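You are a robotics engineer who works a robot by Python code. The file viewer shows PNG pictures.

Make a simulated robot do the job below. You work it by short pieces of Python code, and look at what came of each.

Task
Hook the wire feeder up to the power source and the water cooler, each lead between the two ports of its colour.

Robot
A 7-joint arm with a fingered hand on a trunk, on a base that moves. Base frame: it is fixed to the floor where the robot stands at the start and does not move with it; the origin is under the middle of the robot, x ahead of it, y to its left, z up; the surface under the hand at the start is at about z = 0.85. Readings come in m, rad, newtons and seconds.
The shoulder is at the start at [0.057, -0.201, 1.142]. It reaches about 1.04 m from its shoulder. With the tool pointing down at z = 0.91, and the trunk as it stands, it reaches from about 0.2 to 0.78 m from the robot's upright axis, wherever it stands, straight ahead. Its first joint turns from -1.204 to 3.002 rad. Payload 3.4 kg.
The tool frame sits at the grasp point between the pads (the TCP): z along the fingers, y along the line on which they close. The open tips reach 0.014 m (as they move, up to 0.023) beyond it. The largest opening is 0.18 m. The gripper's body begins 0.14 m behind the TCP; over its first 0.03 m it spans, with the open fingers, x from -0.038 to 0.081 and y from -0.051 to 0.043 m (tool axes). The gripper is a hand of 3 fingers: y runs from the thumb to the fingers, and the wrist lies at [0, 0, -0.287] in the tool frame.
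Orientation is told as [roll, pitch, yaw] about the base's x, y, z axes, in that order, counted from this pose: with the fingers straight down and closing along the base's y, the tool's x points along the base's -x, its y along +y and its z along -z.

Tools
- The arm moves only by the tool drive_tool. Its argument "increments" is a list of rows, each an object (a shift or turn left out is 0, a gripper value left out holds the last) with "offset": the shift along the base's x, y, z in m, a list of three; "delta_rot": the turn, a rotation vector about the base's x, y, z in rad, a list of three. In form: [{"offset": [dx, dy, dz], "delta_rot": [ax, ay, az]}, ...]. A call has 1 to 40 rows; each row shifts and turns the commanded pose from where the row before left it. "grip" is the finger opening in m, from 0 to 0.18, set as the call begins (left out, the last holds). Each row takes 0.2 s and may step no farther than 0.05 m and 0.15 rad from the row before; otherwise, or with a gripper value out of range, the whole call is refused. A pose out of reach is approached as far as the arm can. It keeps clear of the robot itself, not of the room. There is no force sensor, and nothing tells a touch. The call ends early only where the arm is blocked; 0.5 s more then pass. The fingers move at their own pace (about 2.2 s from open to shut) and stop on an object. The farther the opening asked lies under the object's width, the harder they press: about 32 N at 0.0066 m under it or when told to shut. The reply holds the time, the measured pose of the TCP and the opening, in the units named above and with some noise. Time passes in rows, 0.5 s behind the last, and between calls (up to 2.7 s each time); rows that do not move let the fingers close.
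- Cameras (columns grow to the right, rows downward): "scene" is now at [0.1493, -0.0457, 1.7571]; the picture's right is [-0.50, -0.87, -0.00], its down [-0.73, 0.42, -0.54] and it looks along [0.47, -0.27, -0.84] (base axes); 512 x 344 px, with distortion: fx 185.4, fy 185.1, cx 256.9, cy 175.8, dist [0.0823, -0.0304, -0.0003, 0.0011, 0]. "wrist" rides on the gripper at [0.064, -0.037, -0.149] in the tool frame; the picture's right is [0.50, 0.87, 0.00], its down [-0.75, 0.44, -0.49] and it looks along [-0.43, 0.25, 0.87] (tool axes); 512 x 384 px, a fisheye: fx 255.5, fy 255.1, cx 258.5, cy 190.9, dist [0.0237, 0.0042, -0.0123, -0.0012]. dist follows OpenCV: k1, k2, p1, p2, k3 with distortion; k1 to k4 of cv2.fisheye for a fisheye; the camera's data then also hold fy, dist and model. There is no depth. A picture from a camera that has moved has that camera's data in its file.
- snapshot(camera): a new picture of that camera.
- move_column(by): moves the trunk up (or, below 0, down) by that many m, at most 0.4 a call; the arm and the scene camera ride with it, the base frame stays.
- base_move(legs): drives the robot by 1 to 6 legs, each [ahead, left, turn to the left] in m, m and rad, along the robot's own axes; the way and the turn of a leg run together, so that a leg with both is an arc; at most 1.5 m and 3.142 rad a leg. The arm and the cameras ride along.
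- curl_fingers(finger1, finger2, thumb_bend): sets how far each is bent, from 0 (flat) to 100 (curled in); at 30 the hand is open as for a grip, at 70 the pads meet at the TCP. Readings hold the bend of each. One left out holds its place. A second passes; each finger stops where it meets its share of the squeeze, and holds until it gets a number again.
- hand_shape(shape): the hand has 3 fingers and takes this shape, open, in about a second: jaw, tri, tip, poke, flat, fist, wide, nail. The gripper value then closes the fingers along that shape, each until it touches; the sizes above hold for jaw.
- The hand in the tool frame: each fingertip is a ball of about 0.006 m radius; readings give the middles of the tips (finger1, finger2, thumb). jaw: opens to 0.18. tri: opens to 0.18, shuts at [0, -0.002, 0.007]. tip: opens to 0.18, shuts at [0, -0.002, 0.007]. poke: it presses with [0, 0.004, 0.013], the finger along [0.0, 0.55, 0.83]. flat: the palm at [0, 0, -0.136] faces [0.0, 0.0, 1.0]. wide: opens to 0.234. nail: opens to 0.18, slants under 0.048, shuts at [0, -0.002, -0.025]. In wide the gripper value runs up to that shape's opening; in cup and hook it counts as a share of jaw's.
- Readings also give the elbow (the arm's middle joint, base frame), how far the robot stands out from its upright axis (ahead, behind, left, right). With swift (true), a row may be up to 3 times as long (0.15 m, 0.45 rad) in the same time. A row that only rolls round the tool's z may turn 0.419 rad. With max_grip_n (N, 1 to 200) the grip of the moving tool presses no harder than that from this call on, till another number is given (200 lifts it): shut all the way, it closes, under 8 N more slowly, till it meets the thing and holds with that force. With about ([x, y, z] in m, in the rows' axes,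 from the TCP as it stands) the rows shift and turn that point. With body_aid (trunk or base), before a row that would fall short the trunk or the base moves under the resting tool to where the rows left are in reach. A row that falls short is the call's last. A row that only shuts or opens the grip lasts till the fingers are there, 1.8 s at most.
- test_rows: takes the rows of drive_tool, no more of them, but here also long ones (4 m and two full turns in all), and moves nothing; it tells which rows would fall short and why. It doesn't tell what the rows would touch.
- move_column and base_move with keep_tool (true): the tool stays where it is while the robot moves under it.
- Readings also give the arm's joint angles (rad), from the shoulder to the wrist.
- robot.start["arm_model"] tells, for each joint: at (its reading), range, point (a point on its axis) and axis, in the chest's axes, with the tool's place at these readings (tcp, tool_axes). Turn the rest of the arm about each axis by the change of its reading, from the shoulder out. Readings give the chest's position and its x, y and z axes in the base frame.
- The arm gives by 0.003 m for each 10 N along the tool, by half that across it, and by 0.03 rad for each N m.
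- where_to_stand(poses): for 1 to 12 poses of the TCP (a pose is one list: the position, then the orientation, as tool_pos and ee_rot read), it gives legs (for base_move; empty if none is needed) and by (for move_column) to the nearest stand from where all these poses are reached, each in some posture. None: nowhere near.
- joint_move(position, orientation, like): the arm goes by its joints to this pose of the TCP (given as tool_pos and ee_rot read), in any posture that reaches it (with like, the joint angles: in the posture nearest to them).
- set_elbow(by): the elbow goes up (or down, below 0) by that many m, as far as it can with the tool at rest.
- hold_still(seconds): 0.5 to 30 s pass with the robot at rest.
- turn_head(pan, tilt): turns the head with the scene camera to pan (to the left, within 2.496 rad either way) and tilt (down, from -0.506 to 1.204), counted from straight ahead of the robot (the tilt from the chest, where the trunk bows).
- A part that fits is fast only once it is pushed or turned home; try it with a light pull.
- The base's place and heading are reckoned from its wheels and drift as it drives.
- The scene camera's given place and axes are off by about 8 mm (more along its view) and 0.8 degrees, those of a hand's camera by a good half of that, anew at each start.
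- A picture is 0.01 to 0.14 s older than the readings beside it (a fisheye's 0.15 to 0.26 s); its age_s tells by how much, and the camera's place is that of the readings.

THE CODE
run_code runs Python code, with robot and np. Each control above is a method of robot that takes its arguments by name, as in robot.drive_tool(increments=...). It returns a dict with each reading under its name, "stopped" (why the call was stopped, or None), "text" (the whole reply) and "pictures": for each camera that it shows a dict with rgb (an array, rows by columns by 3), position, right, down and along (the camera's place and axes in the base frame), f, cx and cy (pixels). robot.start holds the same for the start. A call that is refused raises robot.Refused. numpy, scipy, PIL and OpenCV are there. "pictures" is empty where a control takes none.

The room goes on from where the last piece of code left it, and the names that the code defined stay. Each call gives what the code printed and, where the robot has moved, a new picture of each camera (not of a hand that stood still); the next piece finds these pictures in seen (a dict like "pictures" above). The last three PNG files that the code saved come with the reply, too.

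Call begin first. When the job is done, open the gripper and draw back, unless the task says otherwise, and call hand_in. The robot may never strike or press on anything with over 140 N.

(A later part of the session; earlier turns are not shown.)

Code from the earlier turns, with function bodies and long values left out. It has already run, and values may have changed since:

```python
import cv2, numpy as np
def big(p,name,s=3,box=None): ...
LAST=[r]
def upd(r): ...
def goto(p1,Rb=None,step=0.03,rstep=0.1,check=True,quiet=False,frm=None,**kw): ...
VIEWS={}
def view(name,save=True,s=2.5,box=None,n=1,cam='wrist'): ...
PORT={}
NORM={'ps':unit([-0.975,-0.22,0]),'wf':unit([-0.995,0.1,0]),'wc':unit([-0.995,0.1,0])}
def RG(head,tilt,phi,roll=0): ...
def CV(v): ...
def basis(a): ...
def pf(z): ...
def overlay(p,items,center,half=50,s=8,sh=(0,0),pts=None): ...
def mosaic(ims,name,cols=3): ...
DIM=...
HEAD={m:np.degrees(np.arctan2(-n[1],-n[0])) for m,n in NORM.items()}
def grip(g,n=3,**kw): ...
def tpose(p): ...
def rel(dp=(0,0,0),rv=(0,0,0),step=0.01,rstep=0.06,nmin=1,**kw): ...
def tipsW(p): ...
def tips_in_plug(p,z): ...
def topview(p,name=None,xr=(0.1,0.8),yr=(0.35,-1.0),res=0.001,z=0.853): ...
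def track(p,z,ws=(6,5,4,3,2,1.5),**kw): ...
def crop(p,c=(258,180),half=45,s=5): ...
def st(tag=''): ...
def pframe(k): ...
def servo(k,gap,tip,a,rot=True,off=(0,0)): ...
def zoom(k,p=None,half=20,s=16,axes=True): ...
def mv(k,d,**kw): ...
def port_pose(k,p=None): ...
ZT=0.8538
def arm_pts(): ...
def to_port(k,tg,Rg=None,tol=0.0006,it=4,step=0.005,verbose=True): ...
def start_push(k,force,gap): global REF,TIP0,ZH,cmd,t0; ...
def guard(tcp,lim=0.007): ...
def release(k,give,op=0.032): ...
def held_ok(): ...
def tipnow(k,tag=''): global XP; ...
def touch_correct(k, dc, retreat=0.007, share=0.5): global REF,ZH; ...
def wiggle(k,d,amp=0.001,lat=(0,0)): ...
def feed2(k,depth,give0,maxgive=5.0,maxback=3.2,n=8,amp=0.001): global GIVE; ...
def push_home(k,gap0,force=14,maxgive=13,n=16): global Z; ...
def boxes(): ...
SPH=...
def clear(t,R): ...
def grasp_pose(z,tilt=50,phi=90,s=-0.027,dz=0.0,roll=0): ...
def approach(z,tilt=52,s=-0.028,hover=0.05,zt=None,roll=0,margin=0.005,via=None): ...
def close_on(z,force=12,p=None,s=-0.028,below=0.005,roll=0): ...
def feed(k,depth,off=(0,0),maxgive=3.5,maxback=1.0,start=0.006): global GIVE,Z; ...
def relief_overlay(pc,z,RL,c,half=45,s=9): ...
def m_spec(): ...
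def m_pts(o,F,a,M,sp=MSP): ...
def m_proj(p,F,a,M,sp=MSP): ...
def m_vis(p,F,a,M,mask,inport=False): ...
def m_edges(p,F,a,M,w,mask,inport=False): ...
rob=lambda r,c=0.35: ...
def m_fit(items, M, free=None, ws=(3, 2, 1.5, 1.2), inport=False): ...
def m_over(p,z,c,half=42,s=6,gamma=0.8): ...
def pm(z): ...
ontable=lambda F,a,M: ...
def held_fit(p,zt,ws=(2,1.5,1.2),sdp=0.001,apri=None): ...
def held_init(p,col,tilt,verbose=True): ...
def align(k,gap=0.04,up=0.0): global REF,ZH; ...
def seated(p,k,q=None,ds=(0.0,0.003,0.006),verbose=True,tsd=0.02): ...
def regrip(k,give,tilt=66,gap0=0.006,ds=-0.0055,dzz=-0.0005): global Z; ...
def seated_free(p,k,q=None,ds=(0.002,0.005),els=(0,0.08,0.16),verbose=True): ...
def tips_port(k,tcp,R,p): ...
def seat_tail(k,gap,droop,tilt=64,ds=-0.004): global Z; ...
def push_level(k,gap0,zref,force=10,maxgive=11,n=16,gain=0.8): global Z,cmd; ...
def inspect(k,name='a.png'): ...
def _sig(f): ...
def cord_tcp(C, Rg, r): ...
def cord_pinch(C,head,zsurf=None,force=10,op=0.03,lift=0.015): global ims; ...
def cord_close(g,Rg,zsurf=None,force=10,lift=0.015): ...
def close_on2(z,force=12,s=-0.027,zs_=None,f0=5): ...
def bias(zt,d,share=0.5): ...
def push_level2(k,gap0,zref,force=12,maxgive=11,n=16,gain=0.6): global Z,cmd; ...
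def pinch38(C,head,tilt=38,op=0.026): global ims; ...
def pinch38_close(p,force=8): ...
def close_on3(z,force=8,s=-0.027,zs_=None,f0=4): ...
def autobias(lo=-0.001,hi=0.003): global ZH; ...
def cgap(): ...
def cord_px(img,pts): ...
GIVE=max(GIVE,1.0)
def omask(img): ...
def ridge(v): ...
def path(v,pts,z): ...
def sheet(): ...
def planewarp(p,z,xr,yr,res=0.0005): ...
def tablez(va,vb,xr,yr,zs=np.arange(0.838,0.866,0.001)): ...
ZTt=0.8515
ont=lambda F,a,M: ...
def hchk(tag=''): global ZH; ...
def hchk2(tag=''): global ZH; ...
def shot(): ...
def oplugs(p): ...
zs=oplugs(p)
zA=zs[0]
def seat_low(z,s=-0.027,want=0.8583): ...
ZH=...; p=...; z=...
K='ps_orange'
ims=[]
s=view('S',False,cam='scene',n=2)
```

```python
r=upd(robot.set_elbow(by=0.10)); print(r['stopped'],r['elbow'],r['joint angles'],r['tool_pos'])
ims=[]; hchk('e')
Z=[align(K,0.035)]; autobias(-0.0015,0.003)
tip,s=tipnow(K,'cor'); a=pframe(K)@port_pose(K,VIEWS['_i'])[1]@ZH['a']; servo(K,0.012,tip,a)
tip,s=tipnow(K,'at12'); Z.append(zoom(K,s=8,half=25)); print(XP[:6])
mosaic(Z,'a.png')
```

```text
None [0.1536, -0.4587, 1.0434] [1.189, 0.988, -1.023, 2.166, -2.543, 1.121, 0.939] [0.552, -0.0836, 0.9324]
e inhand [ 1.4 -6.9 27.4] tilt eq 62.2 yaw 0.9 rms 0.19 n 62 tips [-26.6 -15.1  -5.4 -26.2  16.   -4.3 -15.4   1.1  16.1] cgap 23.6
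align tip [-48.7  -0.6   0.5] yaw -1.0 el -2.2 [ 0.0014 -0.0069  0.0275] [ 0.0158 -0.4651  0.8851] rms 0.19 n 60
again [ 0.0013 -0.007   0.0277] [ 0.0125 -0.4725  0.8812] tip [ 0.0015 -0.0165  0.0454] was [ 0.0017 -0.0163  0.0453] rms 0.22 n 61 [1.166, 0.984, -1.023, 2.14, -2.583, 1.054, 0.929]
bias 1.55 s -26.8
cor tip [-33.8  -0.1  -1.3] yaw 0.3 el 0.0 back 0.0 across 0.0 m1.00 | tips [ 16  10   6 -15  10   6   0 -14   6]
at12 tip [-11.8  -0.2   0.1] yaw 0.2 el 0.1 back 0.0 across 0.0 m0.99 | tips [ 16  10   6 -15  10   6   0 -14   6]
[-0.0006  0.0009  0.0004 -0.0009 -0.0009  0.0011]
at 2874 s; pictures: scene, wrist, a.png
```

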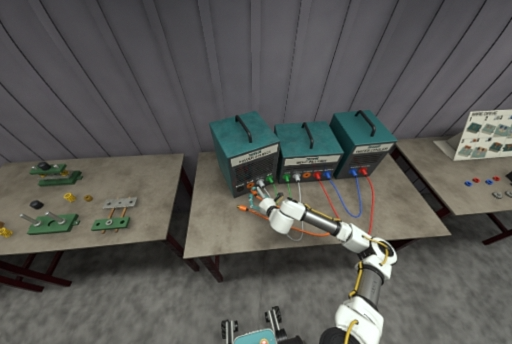

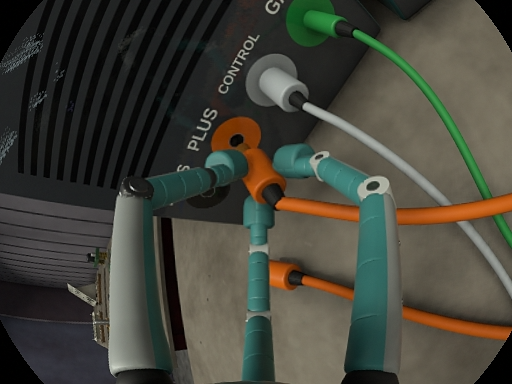

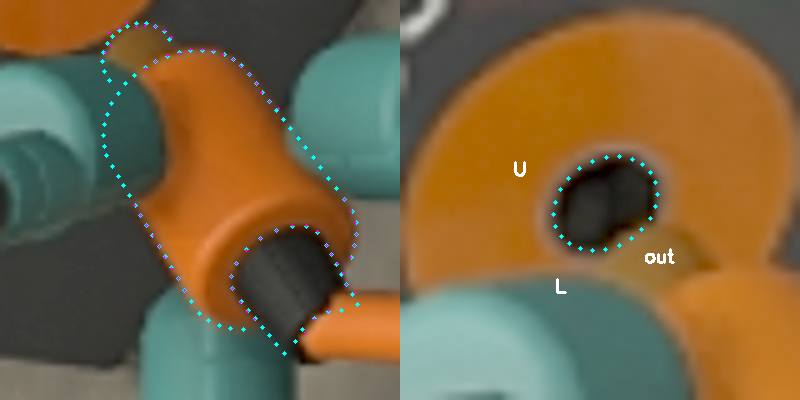

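```python
Z=[]; dep=feed(K,0.005,maxgive=2.5); print(dep,GIVE); mosaic(Z,'a.png',4)
```

```text
a tip [-11.8  -0.1   0.1] yaw 0.3 el 0.1 back -0.2 across 0.1 m0.99 | tips [ 16  10   6 -15  10   6   0 -14   6]
g tip [-7.9  0.5 -0.3] yaw 0.3 el 0.1 back -0.2 across 0.1 m0.99 | tips [ 16  10   6 -15  10   6   0 -14   6]
g tip [-6.2  1.   0.2] yaw 0.2 el 0.1 back 0.0 across 0.0 m0.99 | tips [ 16  10   6 -15  10   6   0 -14   6]
0 tip [-4.7  0.5 -0.7] yaw 0.3 el 0.1 back -0.2 across 0.1 m0.99 | tips [ 16  10   6 -15  10   6   0 -14   6]
        depth -4.5 give 0.0
1 tip [-3.2  0.1  0.1] yaw 0.3 el -0.0 back -0.3 across -0.1 m0.98 | tips [ 16  10   6 -15  10   6   0 -14   6]
        depth -2.9 give 0.0
2 tip [-1.4  0.6 -0.3] yaw 0.2 el 0.0 back -0.2 across 0.1 m0.99 | tips [ 16  10   6 -15  10   6   0 -14   6]
        depth -1.2 give -0.3
3 tip [-0.2  0.2  0.2] yaw 0.2 el 0.0 back -0.2 across 0.1 m0.99 | tips [ 16  10   6 -15  10   6   0 -14   6]
        depth -0.0 give 0.0
4 tip [ 0.9 -0.3 -0.2] yaw 0.2 el 0.0 back -0.2 across 0.1 m0.99 | tips [ 16  10   6 -15  10   6   0 -14   6]
        depth 1.1 give 0.5
5 tip [ 2.1 -0.1  0.5] yaw 0.3 el 0.1 back 0.2 across -0.1 m0.99 | tips [ 16  10   6 -15  10   6   0 -14   6]
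        depth 2.0 give 0.7
6 tip [ 4.2  0.  -0.1] yaw 0.2 el 0.1 back 0.3 across 0.1 m0.99 | tips [ 16  10   6 -15  10   6   0 -14   6]
        depth 3.9 give 0.2
7 tip [ 5.2  0.1 -0.2] yaw 0.2 el 0.1 back 0.6 across 0.1 m0.98 | tips [ 16  10   6 -15  10   6   0 -14   6]
        depth 4.6 give 0.6
8 tip [ 6.5  0.2 -0.4] yaw 0.2 el 0.1 back 1.0 across 0.4 m0.98 | tips [ 16  10   6 -15  10   6   0 -14   6]
        depth 5.5 give 0.8
5.503597922025716 0.80658261688972
at 2886 s; pictures: scene, wrist, a.png
```

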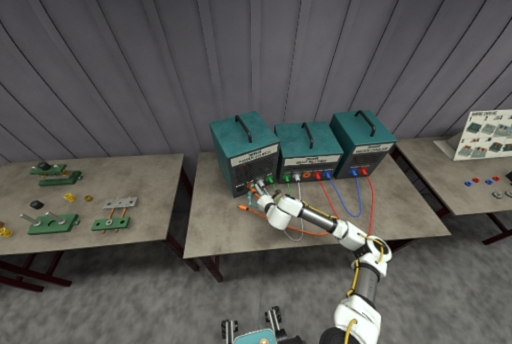

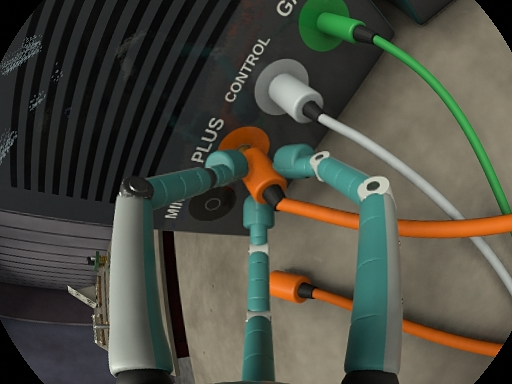

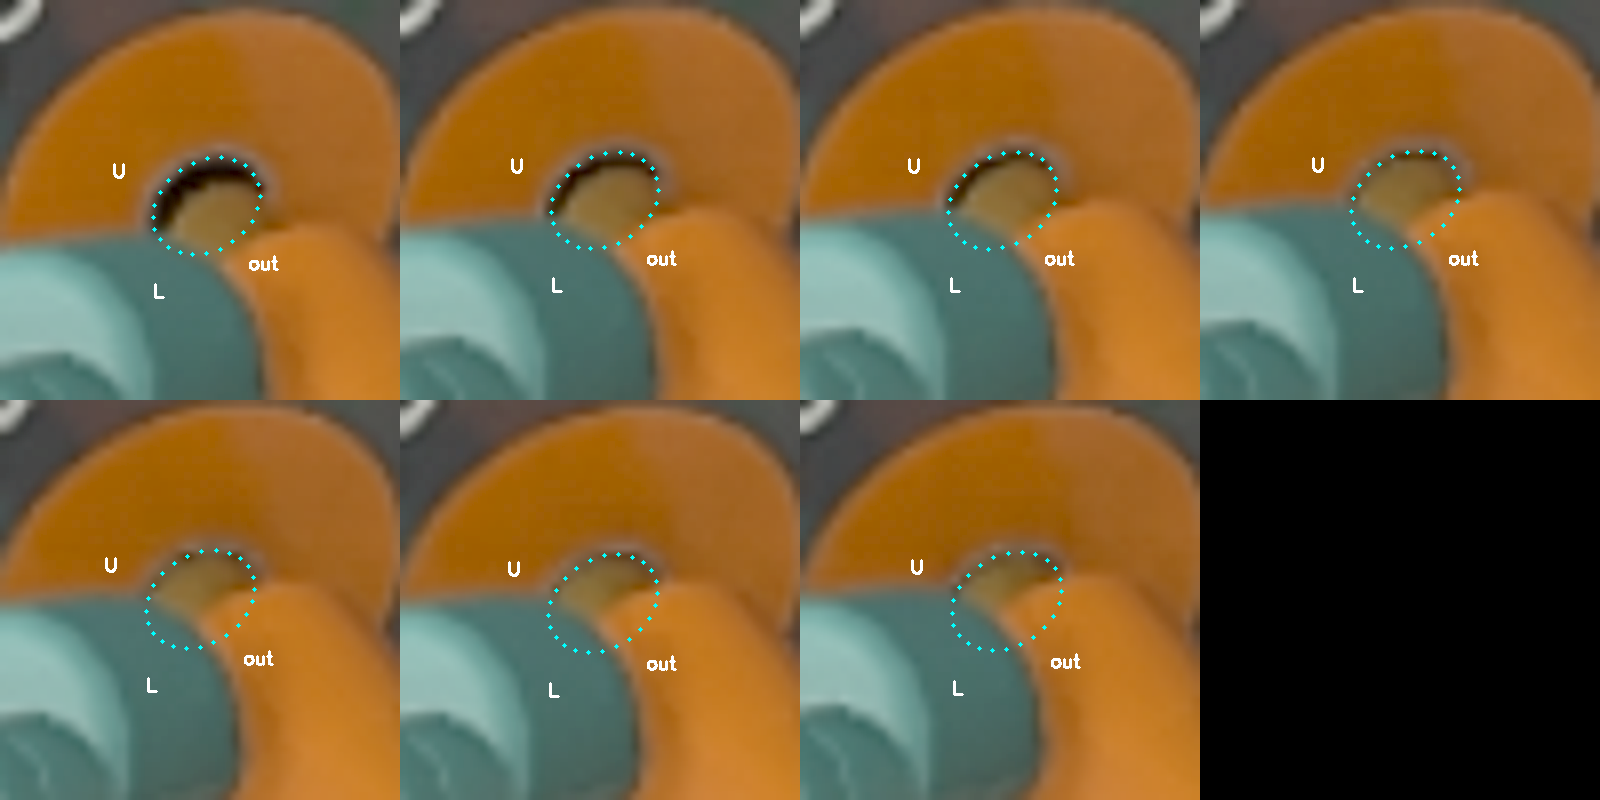

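```python
grip(0.0,max_grip_n=11)
dep=feed2(K,0.0135,GIVE,maxgive=5,maxback=3.4,n=10)
p=view('_i',False,n=3); z,q=seated_free(p,K,ds=(0.005,0.008,0.011)); mosaic([m_over(q,z,(255,170),45,6)],'a.png')
```

```text
s tip [ 6.6  0.4 -0.2] yaw 0.2 el 0.2 back 1.1 across 0.1 m0.98 | tips [ 16  10   6 -15  10   6   0 -14   6]
0 tip [ 7.4  0.2 -0. ] yaw 0.3 el 0.1 back 1.6 across 0.6 m0.98 | tips [ 16  10   6 -15  10   6   0 -14   6]
        depth 5.8 give 1.5
1 tip [8.4 0.4 0.6] yaw 0.3 el 0.1 back 1.7 across 0.8 m0.98 | tips [ 16  10   7 -15  10   7   0 -14   6]
        depth 6.6 give 2.0
2 tip [ 9.9 -0.   0.6] yaw 0.3 el 0.2 back 2.0 across 0.8 m0.98 | tips [ 16  10   7 -15  10   7   0 -14   6]
        depth 7.8 give 2.1
3 tip [12.2  0.2  0.4] yaw 0.2 el 0.1 back 1.9 across 0.6 m0.98 | tips [ 16  10   7 -15  10   7   0 -14   6]
        depth 10.2 give 1.3
4 tip [13.4 -0.2  0.6] yaw 0.3 el 0.1 back 2.0 across 0.8 m0.98 | tips [ 16  10   7 -15  10   7   0 -14   6]
        depth 11.3 give 1.6
5 tip [14.1 -0.1  0.7] yaw 0.3 el 0.0 back 1.9 across 0.6 m0.98 | tips [ 16  10   7 -15  10   7   0 -14   6]
        depth 12.2 give 2.3
6 tip [15.  -0.1  0.7] yaw 0.3 el -0.0 back 2.3 across 0.9 m0.98 | tips [ 16  10   7 -15  10   7   0 -14   6]
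        depth 12.7 give 2.9
7 tip [15.8  0.1  0.8] yaw 0.3 el -0.1 back 3.1 across 0.9 m0.97 | tips [ 16  10   7 -15  10   7   0 -14   6]
        depth 12.6 give 3.7
8 tip [16.2  0.1  0.8] yaw 0.3 el -0.1 back 3.2 across 1.1 m0.98 | tips [ 16  10   7 -15  10   7   0 -14   6]
        depth 13.0 give 3.7
9 tip [16.2  0.1  0.6] yaw 0.4 el -0.0 back 3.1 across 0.9 m0.98 | tips [ 16  10   7 -15  10   7   0 -14   6]
        depth 13.1 give 4.2
ps_orange front face [-7.06 -0.61  1.19] rear [-43.03  -0.59   0.03] rms 0.21 46
at 2914 s; pictures: scene, wrist, a.png
```

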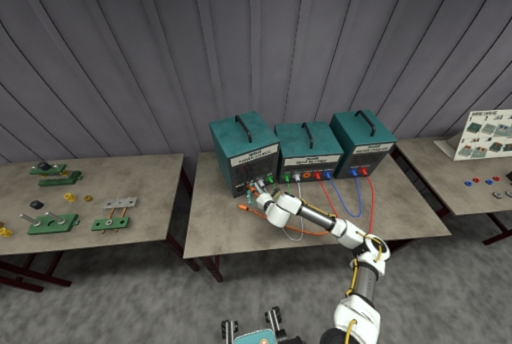

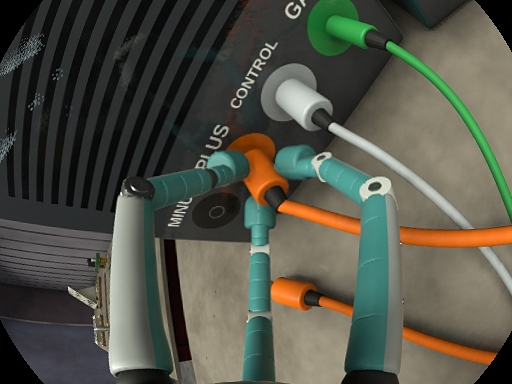

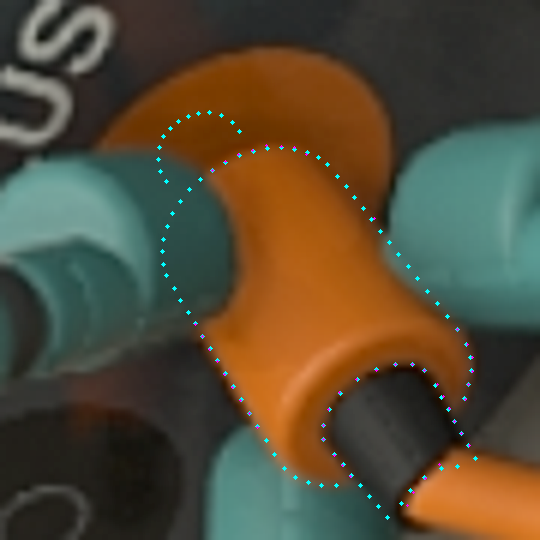

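```python
mv(K,[-max(GIVE-1.5,0)/1000,0,0],step=0.003)
grip(2*DIM['orange'][0]+0.014,max_grip_n=8)
mv(K,[-0.004,0,0.0],step=0.003)
p=view('_i',False,n=3); z,q=seated_free(p,K,ds=(0.005,0.008,0.011)); mosaic([m_over(q,z,(255,170),45,6)],'a.png')
tcp,R,q,p=port_pose(K,p); print(np.round(tips_port(K,tcp,R,p)*1000,1))
```

```text
ps_orange front face [-6.89 -0.66  1.35] rear [-42.85  -0.75   0.22] rms 0.18 67
[[-34.7 -24.   -6.6]
 [-36.2  21.5  -8.5]
 [-16.9   0.3  26.9]]
at 2918 s; pictures: scene, wrist, a.png
```

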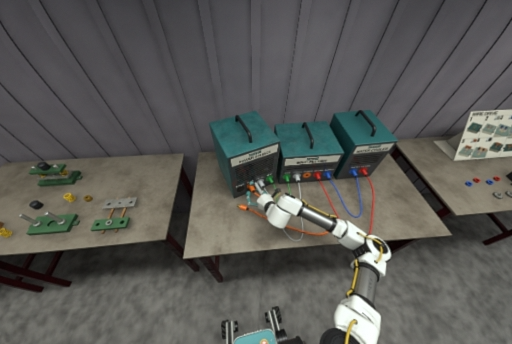

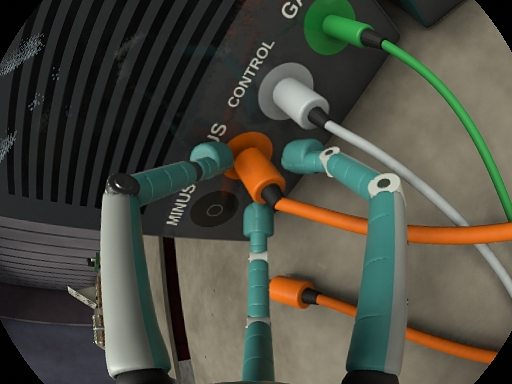

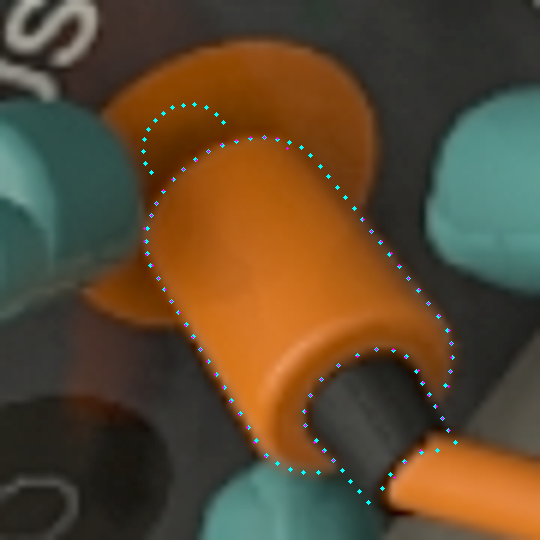

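```python
gap=0.0058
z=seat_tail(K,gap,0.0008,tilt=64,ds=-0.0045); print(LAST[0]['joint angles'],np.round(np.array(LAST[0]['fingertips'])*1000,1).ravel())
mosaic(Z+[crop(VIEWS['_i'],(255,170),40,5)],'a.png')
```

```text
to_port [-52.6   0.    1.8] -> [-52.5   0.2   2.2]
closed [-48.7  -9.6  -6.5 -48.8   8.8  -6.  -38.6   0.4  17.2]
ps_orange front face [-6.53 -0.61  0.85] rear [-42.5   -0.33  -0.23] rms 0.22 41
[1.164, 0.92, -1.031, 2.065, -2.648, 1.042, 0.939] [  9.7   6.    7.3  -8.7   5.6   6.9  -0.3 -19.7   5.8]
at 2923 s; pictures: scene, wrist, a.png
```

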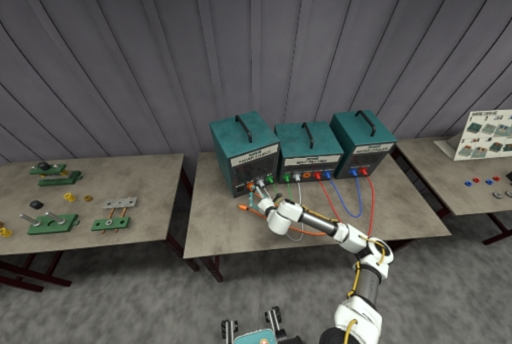

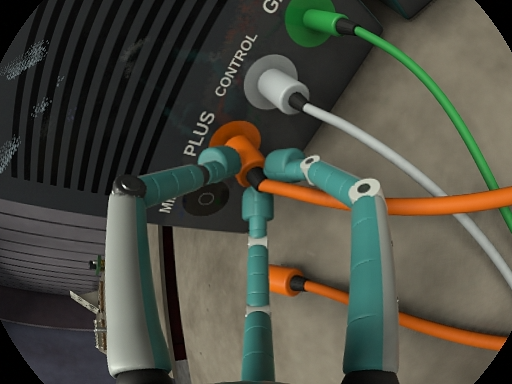

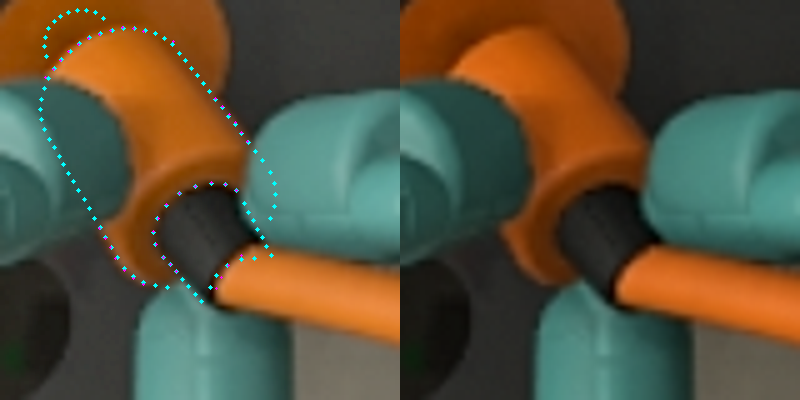

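```python
give,gap=push_level2(K,gap,0.0058); print(give,gap); mosaic(Z,'a.png',4)
```

```text
cmd   0.0 tcp [-52.4   0.1   2.3] give  -0.0 gap  5.85 side -0.0 | tips [ 10   6   7  -9   6   7   0 -19   6]
        tips in port [-48.5  -9.6  -6.3 -48.6   8.8  -5.8 -38.8   0.1  16.9] err [-0.4 -0.4]
cmd   2.0 tcp [-52.2  -0.    2.6] give   1.8 gap  5.83 side -0.0 | tips [ 10   6   7  -9   6   7   0 -18   6]
        tips in port [-48.9 -10.   -6.3 -48.5   8.6  -5.5 -38.5  -0.6  16.1] err [-0.7 -0.7]
cmd   4.0 tcp [-51.5   0.3   3. ] give   3.2 gap  6.13 side  0.1 | tips [ 10   6   7  -9   7   7   0 -18   6]
        tips in port [-48.3  -9.7  -5.9 -48.4   9.6  -6.  -37.8  -0.3  16.5] err [-0.  -0.5]
cmd   6.0 tcp [-50.9   0.3   3. ] give   4.5 gap  6.50 side  0.0 | tips [ 11   8   7  -9   7   7   0 -17   4]
        tips in port [-48.3 -10.5  -7.4 -47.7   9.6  -5.9 -39.4   0.4  16.3] err [-0.4 -1. ]
cmd   8.0 tcp [-50.2   0.7   2.9] give   5.8 gap  6.68 side  0.1 | tips [ 11   8   7  -9   7   7   0 -17   4]
        tips in port [-47.6 -10.1  -7.4 -47.    9.5  -6.8 -38.7   0.8  16.3] err [-0.3 -1.2]
cmd  10.0 tcp [-49.7   0.8   3.5] give   7.3 gap  6.67 side  0.1 | tips [ 10   8   7  -9   7   7  -1 -16   5]
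        tips in port [-47.6  -9.7  -7.  -46.5   9.6  -6.2 -37.7   1.3  15.8] err [-0.  -1.2]
cmd  12.0 tcp [-48.6   1.2   4.4] give   8.2 gap  5.93 side  0.5 | tips [ 10   9   7  -9   9   7  -1 -16   5]
        tips in port [-46.8  -8.9  -6.5 -46.6  10.1  -6.4 -36.6   1.7  16.7] err [ 0.6 -0.7]
cmd  14.0 tcp [-45.    0.9   5. ] give   6.6 gap  1.76 side  0.6 | tips [ 10  10   6  -9   9   7  -1 -16   5]
        tips in port [-44.5  -9.3  -6.1 -43.    9.7  -5.8 -33.    1.4  17.4] err [ 0.2 -0.1]
cmd  16.0 tcp [-44.1   0.7   4.9] give   7.7 gap  0.93 side  0.4 | tips [ 10  10   6  -9   9   7  -1 -16   5]
        tips in port [-43.6  -9.4  -6.3 -42.1   9.6  -6.  -32.1   1.3  17.2] err [ 0.1 -0.3]
cmd  18.0 tcp [-43.8   0.6   5. ] give   9.4 gap  0.74 side  0.4 | tips [ 10  10   6  -9   8   7  -1 -16   5]
        tips in port [-43.3  -9.5  -6.2 -41.6   9.7  -5.6 -31.7   1.2  17.3] err [ 0.1 -0.1]
cmd  20.0 tcp [-43.1   0.9   5.1] give  10.8 gap  0.72 side  0.4 | tips [ 10  10   6  -9  10   5   0 -14   5]
        tips in port [-42.3  -9.7  -6.9 -43.    9.7  -6.6 -32.5   1.   16. ] err [-0.  -1.2]
10.75909569050881 0.7239032043650254
at 2935 s; pictures: scene, wrist, a.png
```

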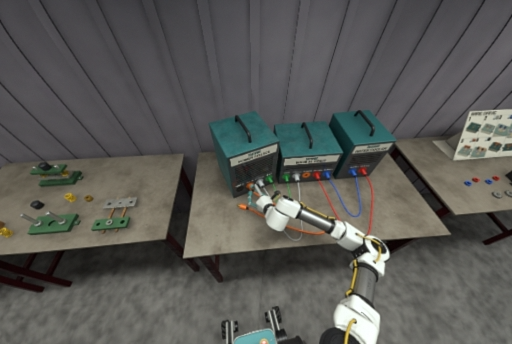

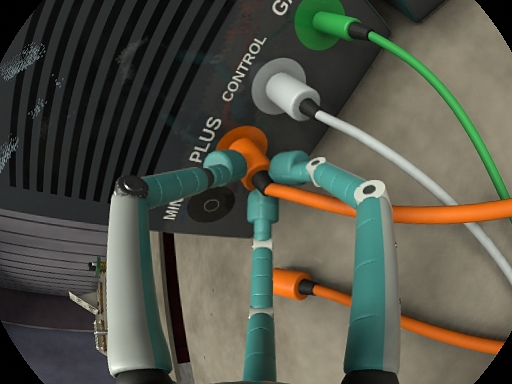

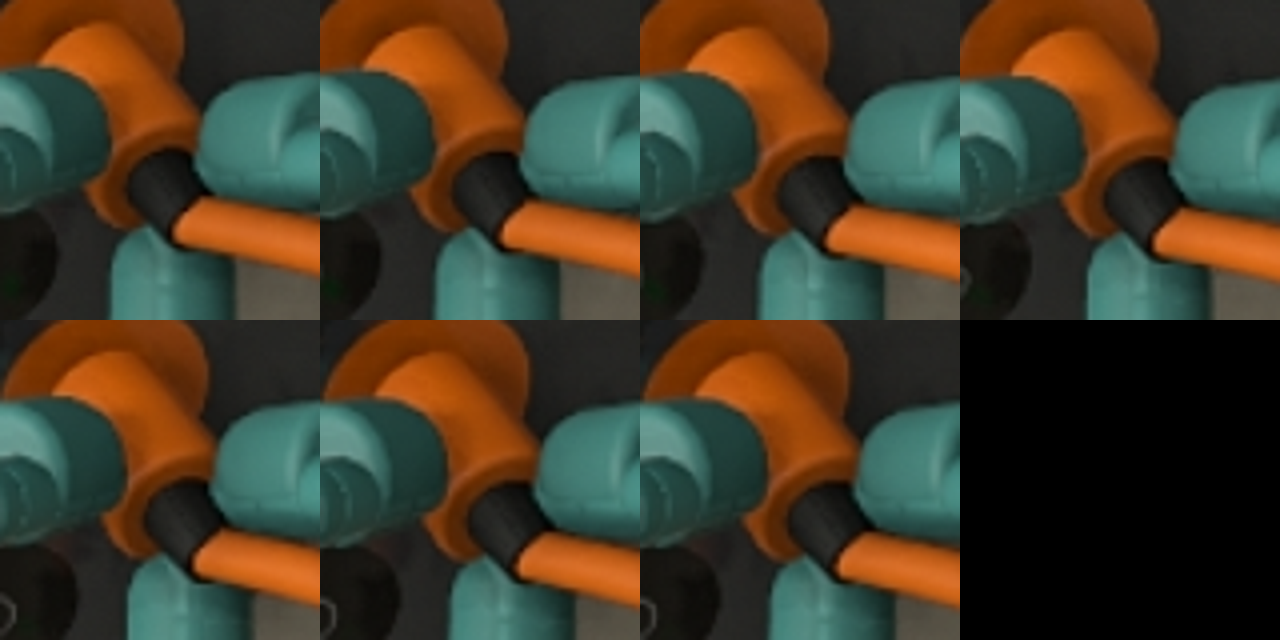

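```python
release(K,give,op=0.042); inspect(K,'b.png')
s=view('S',False,cam='scene',n=2)
```

```text
ps_orange front face [-0.38  0.13  0.89] rear [-36.35  -0.13   0.4 ] rms 0.22 77
at 2944 s; pictures: scene, wrist, b.png
```

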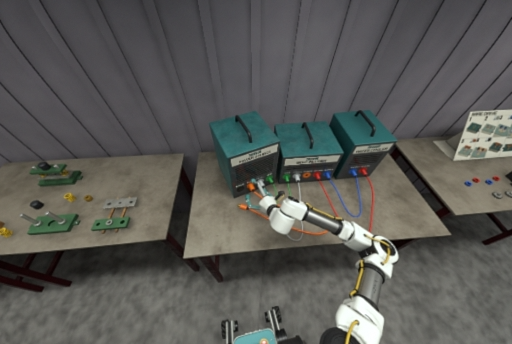

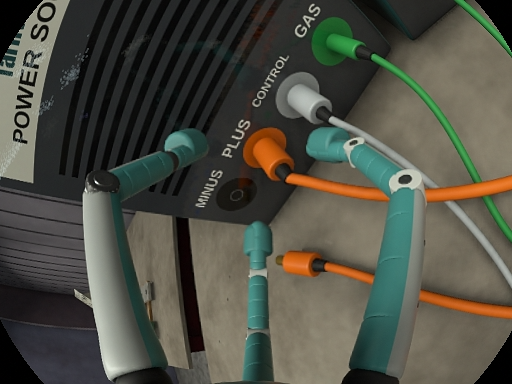

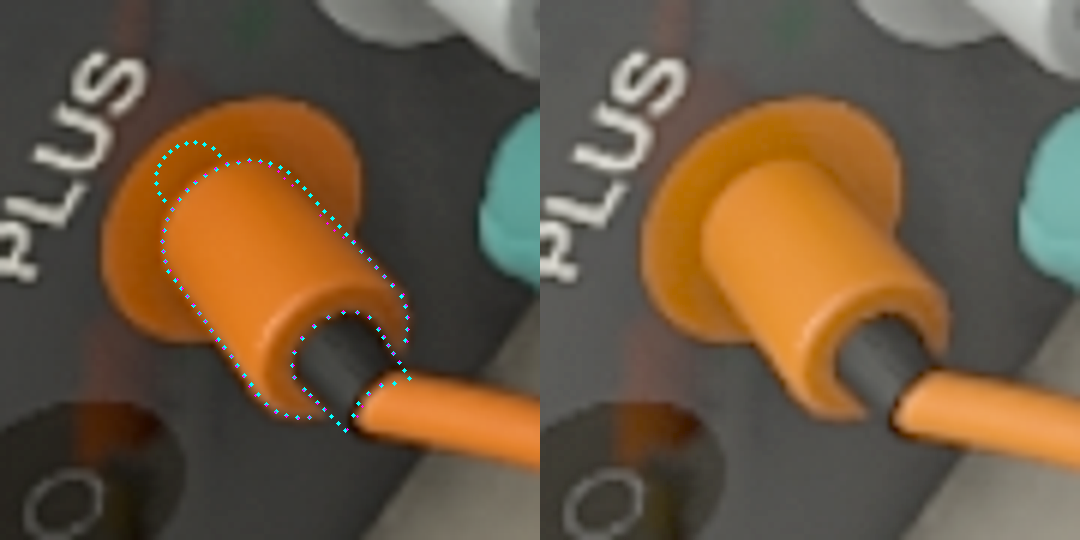

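```python
goto([0.50,-0.08,1.05],RG(25,45,90),step=0.02,rstep=0.06,quiet=True)
goto([0.40,-0.20,1.15],RG(35,20,90),step=0.02,rstep=0.06); print(LAST[0]['elbow'])
grip(0.16); p=view('w',True,n=2,s=2)
topview(CV(p),'top.png',xr=(0.2,0.75),yr=(0.25,-0.65),res=0.00075,z=ZTt+0.008);
```

```text
at [ 0.4003 -0.2009  1.1499] err mm [ 0.3 -0.9 -0.1] rot err [-0.002  0.001  0.001] q [1.923, 1.049, -1.061, 1.726, -1.377, 1.897, 0.154]
[0.1454, -0.4742, 1.2035]
at 2950 s; pictures: scene, wrist, w.png, top.png
```

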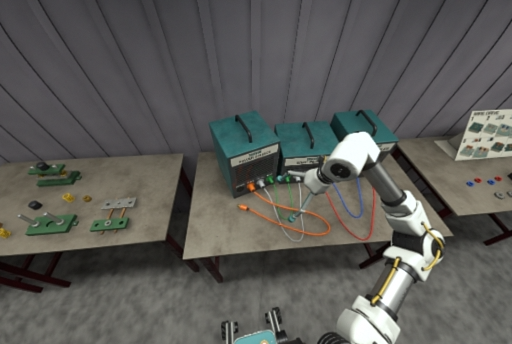

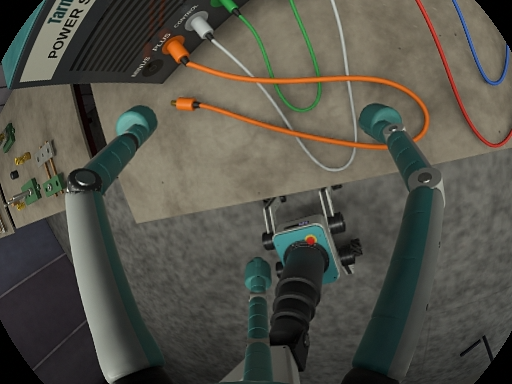

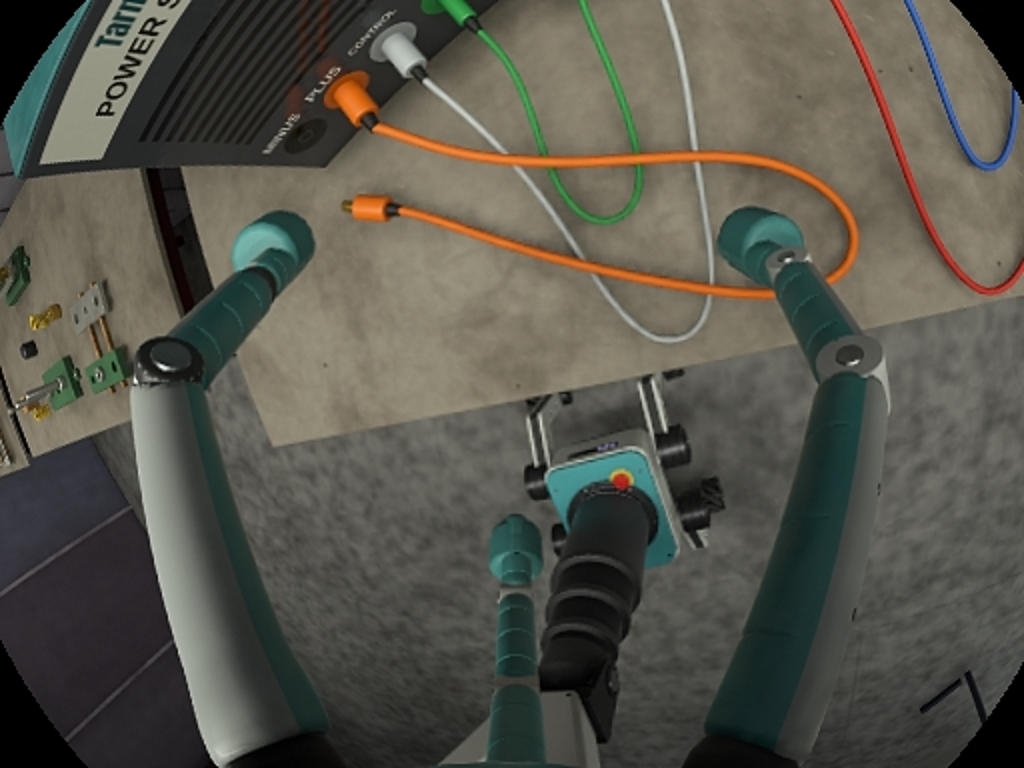

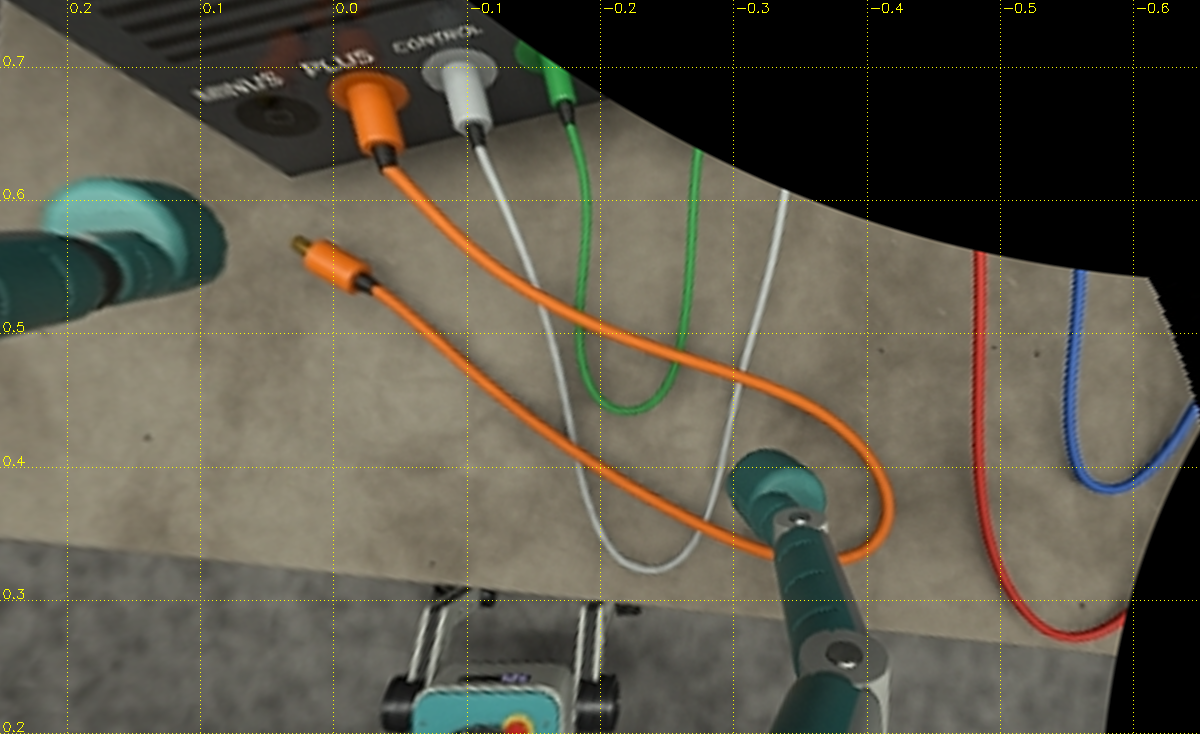

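```python
print(SPH)
zs=oplugs(VIEWS['w'])
zB=[zz for zz in zs if abs(zz['F'][0]-0.565)<0.03 and zz['n']>35][0]
g,Rg=grasp_pose(zB,54,90,-0.027); print(g,clear(g,Rg),clear(g+[0,0,0.06],Rg))
grip(0.036,max_grip_n=8)
goto(g+[-0.03,0,0.14],RG(zB['head'],45,90),step=0.02,rstep=0.06,quiet=True)
goto(g+[0,0,0.07],Rg,step=0.015,rstep=0.06); print(LAST[0]['elbow'])
p=view('h',True,n=2,s=2); zB=track(p,zB,zfix=(ZTt,0.0003,0.02)); print(pf(zB))
s=view('S',False,cam='scene',n=2); big(s,'b.png',8,(220,165,320,245))
```

```text
[((0.072, -0.04, -0.156), 0.035), ((0.06, -0.035, -0.2), 0.035), ((0, 0, -0.165), 0.055), ((0, 0, -0.25), 0.05), ((0, 0, -0.34), 0.075), ((0.056, 0.033, -0.06), 0.012), ((-0.056, 0.033, -0.06), 0.012), ((0, -0.065, -0.06), 0.012)]
F=[0.5569 0.0077 0.8641] head=59.9 elev=-2.0 D=[12.6 34.8  6.  19.6] rms=0.21 n=57 sd=[0.2  0.32 0.3 ],[0.4 0.9]
[ 0.5439 -0.0146  0.8785] (np.float64(0.021), ('table', 5)) (np.float64(0.07), ('ps', 0))
at [ 0.5439 -0.0151  0.9474] err mm [-0.  -0.5 -1.1] rot err [-0.    -0.001 -0.001] q [1.229, 0.942, -1.035, 1.702, -1.429, 0.88, -0.494]
[0.1685, -0.4508, 1.0424]
F=[0.5583 0.0072 0.864 ] head=59.8 elev=-0.3 D=[12.6 34.8  6.  19.6] rms=0.18 n=24 sd=[0.21 0.28 0.29],[0.7 1.1]
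at 2959 s; pictures: scene, wrist, h.png, b.png
```

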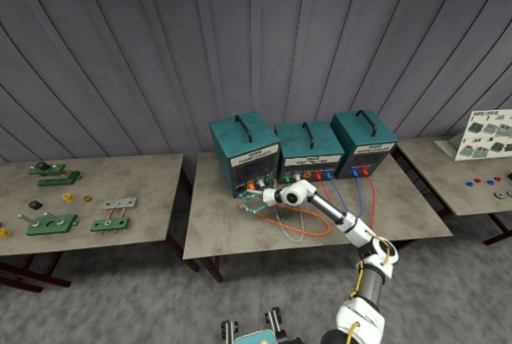

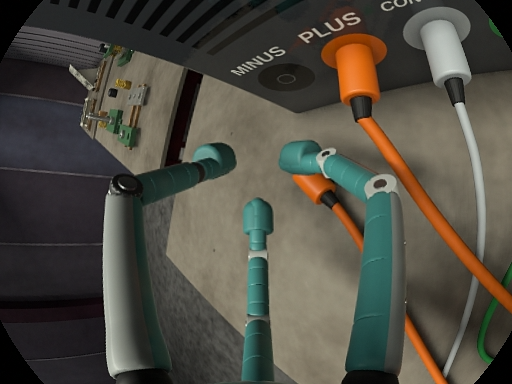

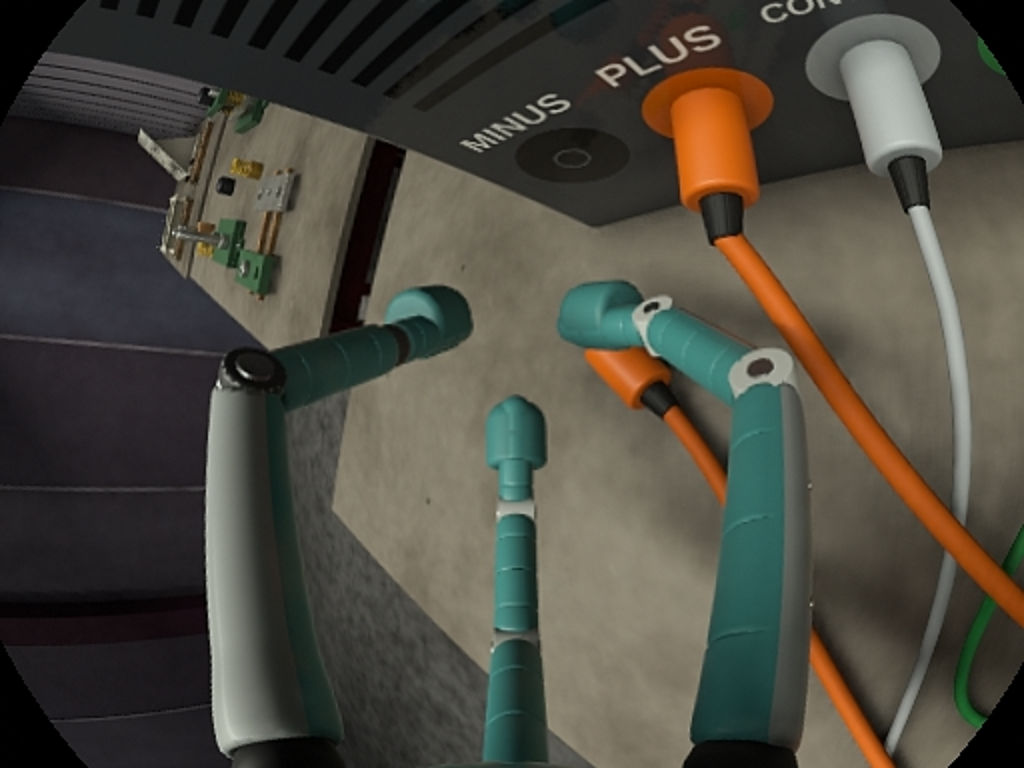

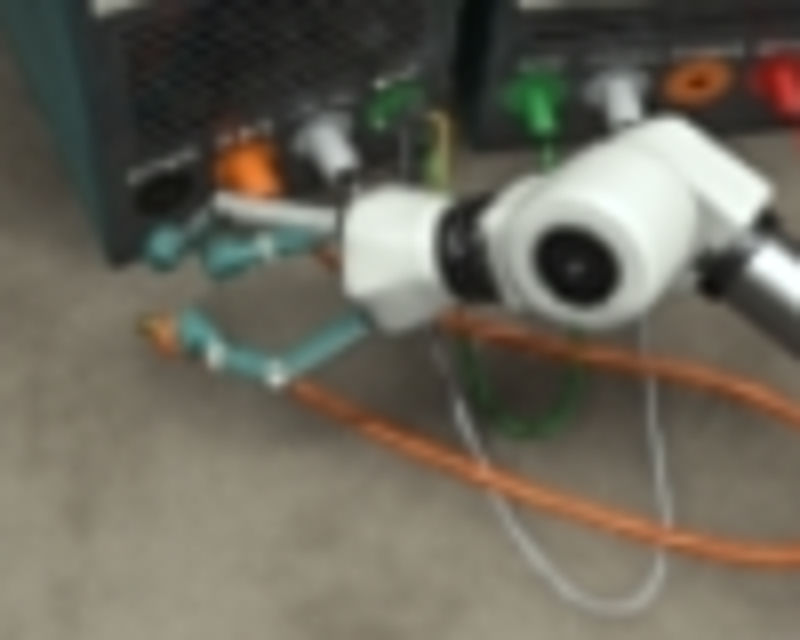

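```python
p,z=approach(zB,tilt=54,s=-0.027,hover=0.035,zt=ZTt,margin=0.004)
p,z=seat_low(z)
mosaic([overlay(CV(p),[z],(258,178),60,6)],'a.png')
```

```text
clearance (np.float64(0.02), ('table', 5)) (np.float64(0.055), ('table', 5))
hover F=[0.56   0.0073 0.864 ] head=60.7 elev=-2.2 D=[12.6 34.8  6.  19.6] rms=0.21 n=43 sd=[0.08 0.27 0.27],[0.3 0.5]
down  F=[0.5618 0.0051 0.864 ] head=58.0 elev=-1.3 D=[12.6 34.8  6.  19.6] rms=0.24 n=49 sd=[0.07 0.3  0.25],[0.3 0.4]
[-26.6 -19.7  -1.7 -26.7  23.1  -0.8  -6.2   3.   28.6] [0.8628 0.8638 0.8927] [1.101, 0.92, -1.047, 1.648, -1.424, 0.791, -0.621]
  tips z 0.8596 [ 18.3  11.5   7.1 -18.8  11.    8.6   0.3 -21.7   6.8]
  tips z 0.8575 [ 18.3  11.5   7.1 -18.8  11.    8.6   0.3 -21.7   6.8]
F=[0.5613 0.0041 0.864 ] head=57.9 elev=-0.8 D=[12.6 34.8  6.  19.6] rms=0.30 n=39 sd=[0.09 0.39 0.28],[0.4 0.5]
[-24.8 -17.3  -6.7 -25.   19.8  -7.   -6.8   1.4  20.7]
at 2969 s; pictures: scene, wrist, a.png
```

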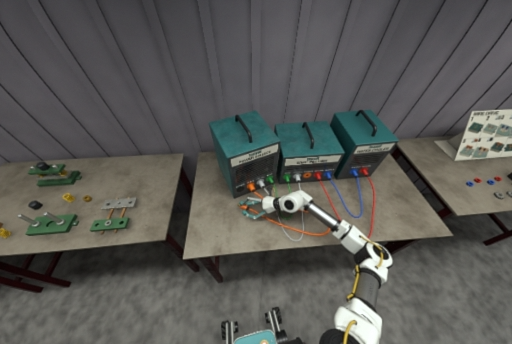

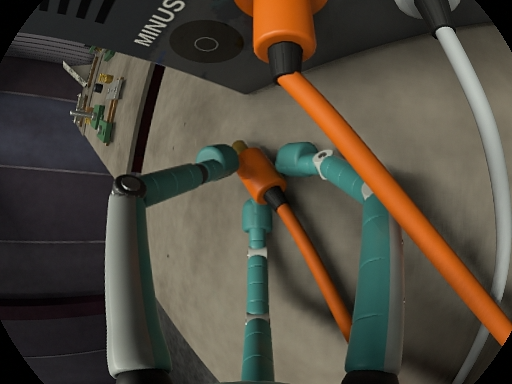

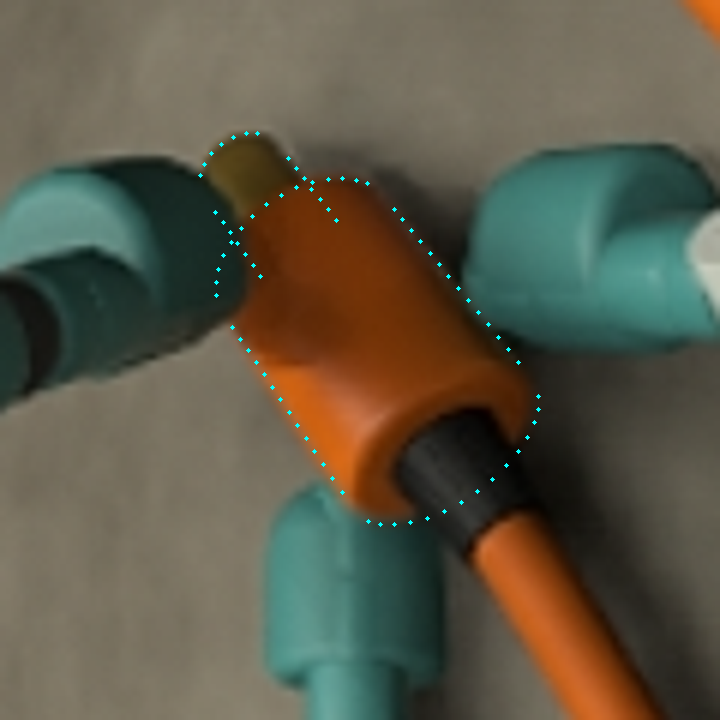

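```python
ims=[]
grip(0.0,n=1,max_grip_n=4); st('shut')
rel([0,0,0.008],step=0.003); st('lift0')
if held_ok():
    grip(0.0,max_grip_n=10); st('lift')
    rel([-0.03,0.016,0.006],step=0.004); rel([0,0,0.012],step=0.004); p=view('h',False,n=4)
    z,ZH=held_init(p,'orange',59); print(pm(z),'tilt equiv',np.degrees(np.arctan2(ZH['a'][2],-ZH['a'][1]))); print(tips_in_plug(p,z).ravel(),cgap())
    ims.append(m_over(CV(p),z,(258,178),45,5))
mosaic(ims,'a.png',4)
```

```text
shut tcp [ 0.5474 -0.0161  0.8715] tips [ 16.7   8.    8.4 -16.1   9.2   8.3   0.5 -16.5   7.2] tipz [0.86   0.8592 0.8806] op 0.0214
lift0 tcp [ 0.5489 -0.017   0.8789] tips [ 16.7   8.    8.4 -16.1   9.2   8.3   0.5 -16.5   7.2] tipz [0.8674 0.8667 0.8881] op 0.0211
lift tcp [ 0.5489 -0.0169  0.8788] tips [ 16.7   8.    8.4 -16.1   9.2   8.3  -0.9 -12.9   5.7] tipz [0.8673 0.8666 0.8859] op 0.0211
   -0.22 66 0.18 [ 0.0017 -0.0081  0.0269] [ 0.0415 -0.554   0.8315]
   -0.22 66 0.18 [ 0.0017 -0.0081  0.0269] [ 0.0415 -0.554   0.8315]
   -0.22 66 0.18 [ 0.0017 -0.0081  0.0269] [ 0.0415 -0.554   0.8315]
   -0.22 66 0.18 [ 0.0017 -0.0081  0.0269] [ 0.0415 -0.554   0.8315]
F=[0.5338 0.022  0.8894] head=58.1 elev=-2.3 rms=0.18 n=66 tilt equiv 56.32344515630544
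[-23.7 -15.9  -3.2 -25.8  16.8  -4.  -15.1   1.9  15.7] 21.5
at 2977 s; pictures: scene, wrist, a.png
```

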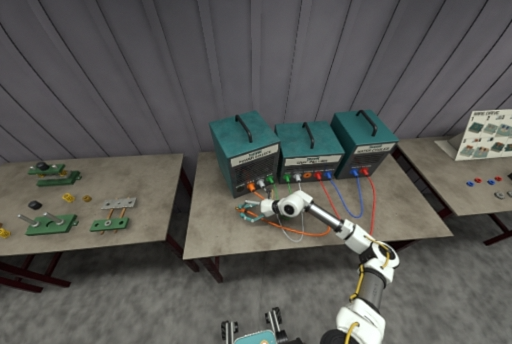

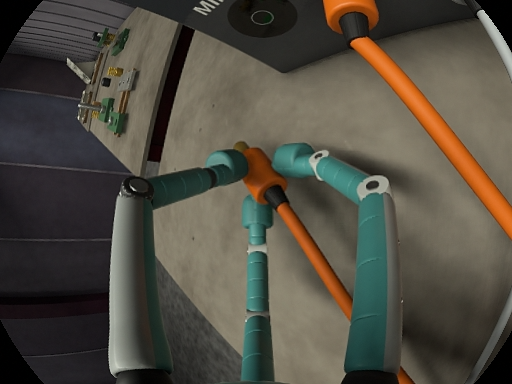

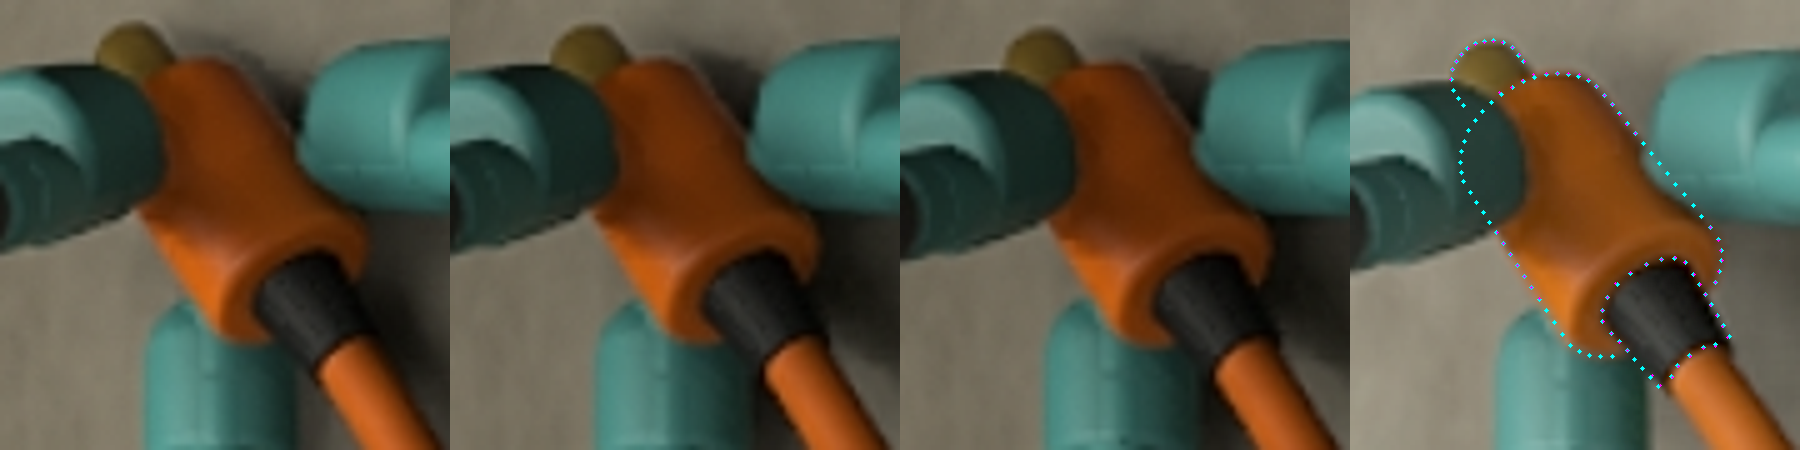

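```python
ims=[]; L=[]
def shot():
    s=view('S',False,cam='scene'); L.append(cv2.resize(s['rgb'][160:280,225:385],None,fx=3.6,fy=3.6,interpolation=cv2.INTER_CUBIC))
def held2():
    T=np.array(LAST[0]['fingertips']); return T[0,0]-T[1,0]>0.029 and cgap()>19
CW=[([0.505,-0.02,0.955],RG(56,55,90)),([0.465,-0.10,0.965],RG(52,55,90)),([0.435,-0.18,0.97],RG(44,55,90))]
for i in range(3):
    goto(*CW[i],step=0.006,rstep=0.025,quiet=True); hchk(str(i)); shot(); print(LAST[0]['joint angles'],LAST[0]['elbow'])
    if not held2(): print('HOLD?'); break
mosaic(L,'a.png',3); mosaic(ims,'b.png',4)
```

```text
0 inhand [ 2.1 -8.3 26.5] tilt eq 55.3 yaw 3.7 rms 0.17 n 68 tips [-24.5 -15.8  -2.9 -26.1  16.6  -4.1 -14.7   2.2  15.6] cgap 21.8
[1.213, 1.045, -1.035, 1.881, -1.515, 0.813, -0.316] [0.1392, -0.4724, 1.0508]
1 inhand [ 2.6 -7.5 26.6] tilt eq 54.4 yaw 4.4 rms 0.18 n 69 tips [-24.4 -16.1  -3.8 -25.9  16.8  -2.9 -14.    1.5  16.1] cgap 22.4
[1.117, 1.307, -0.965, 2.014, -1.395, 0.745, -0.365] [0.054, -0.5214, 1.0821]
2 inhand [ 2.7 -6.8 26.9] tilt eq 55.2 yaw 4.4 rms 0.20 n 72 tips [-24.2 -16.   -3.4 -25.8  16.9  -2.5 -14.    1.5  16.6] cgap 22.4
[1.007, 1.583, -0.953, 2.091, -1.227, 0.592, -0.468] [-0.0308, -0.5386, 1.1425]
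at 2990 s; pictures: scene, wrist, a.png, b.png
```

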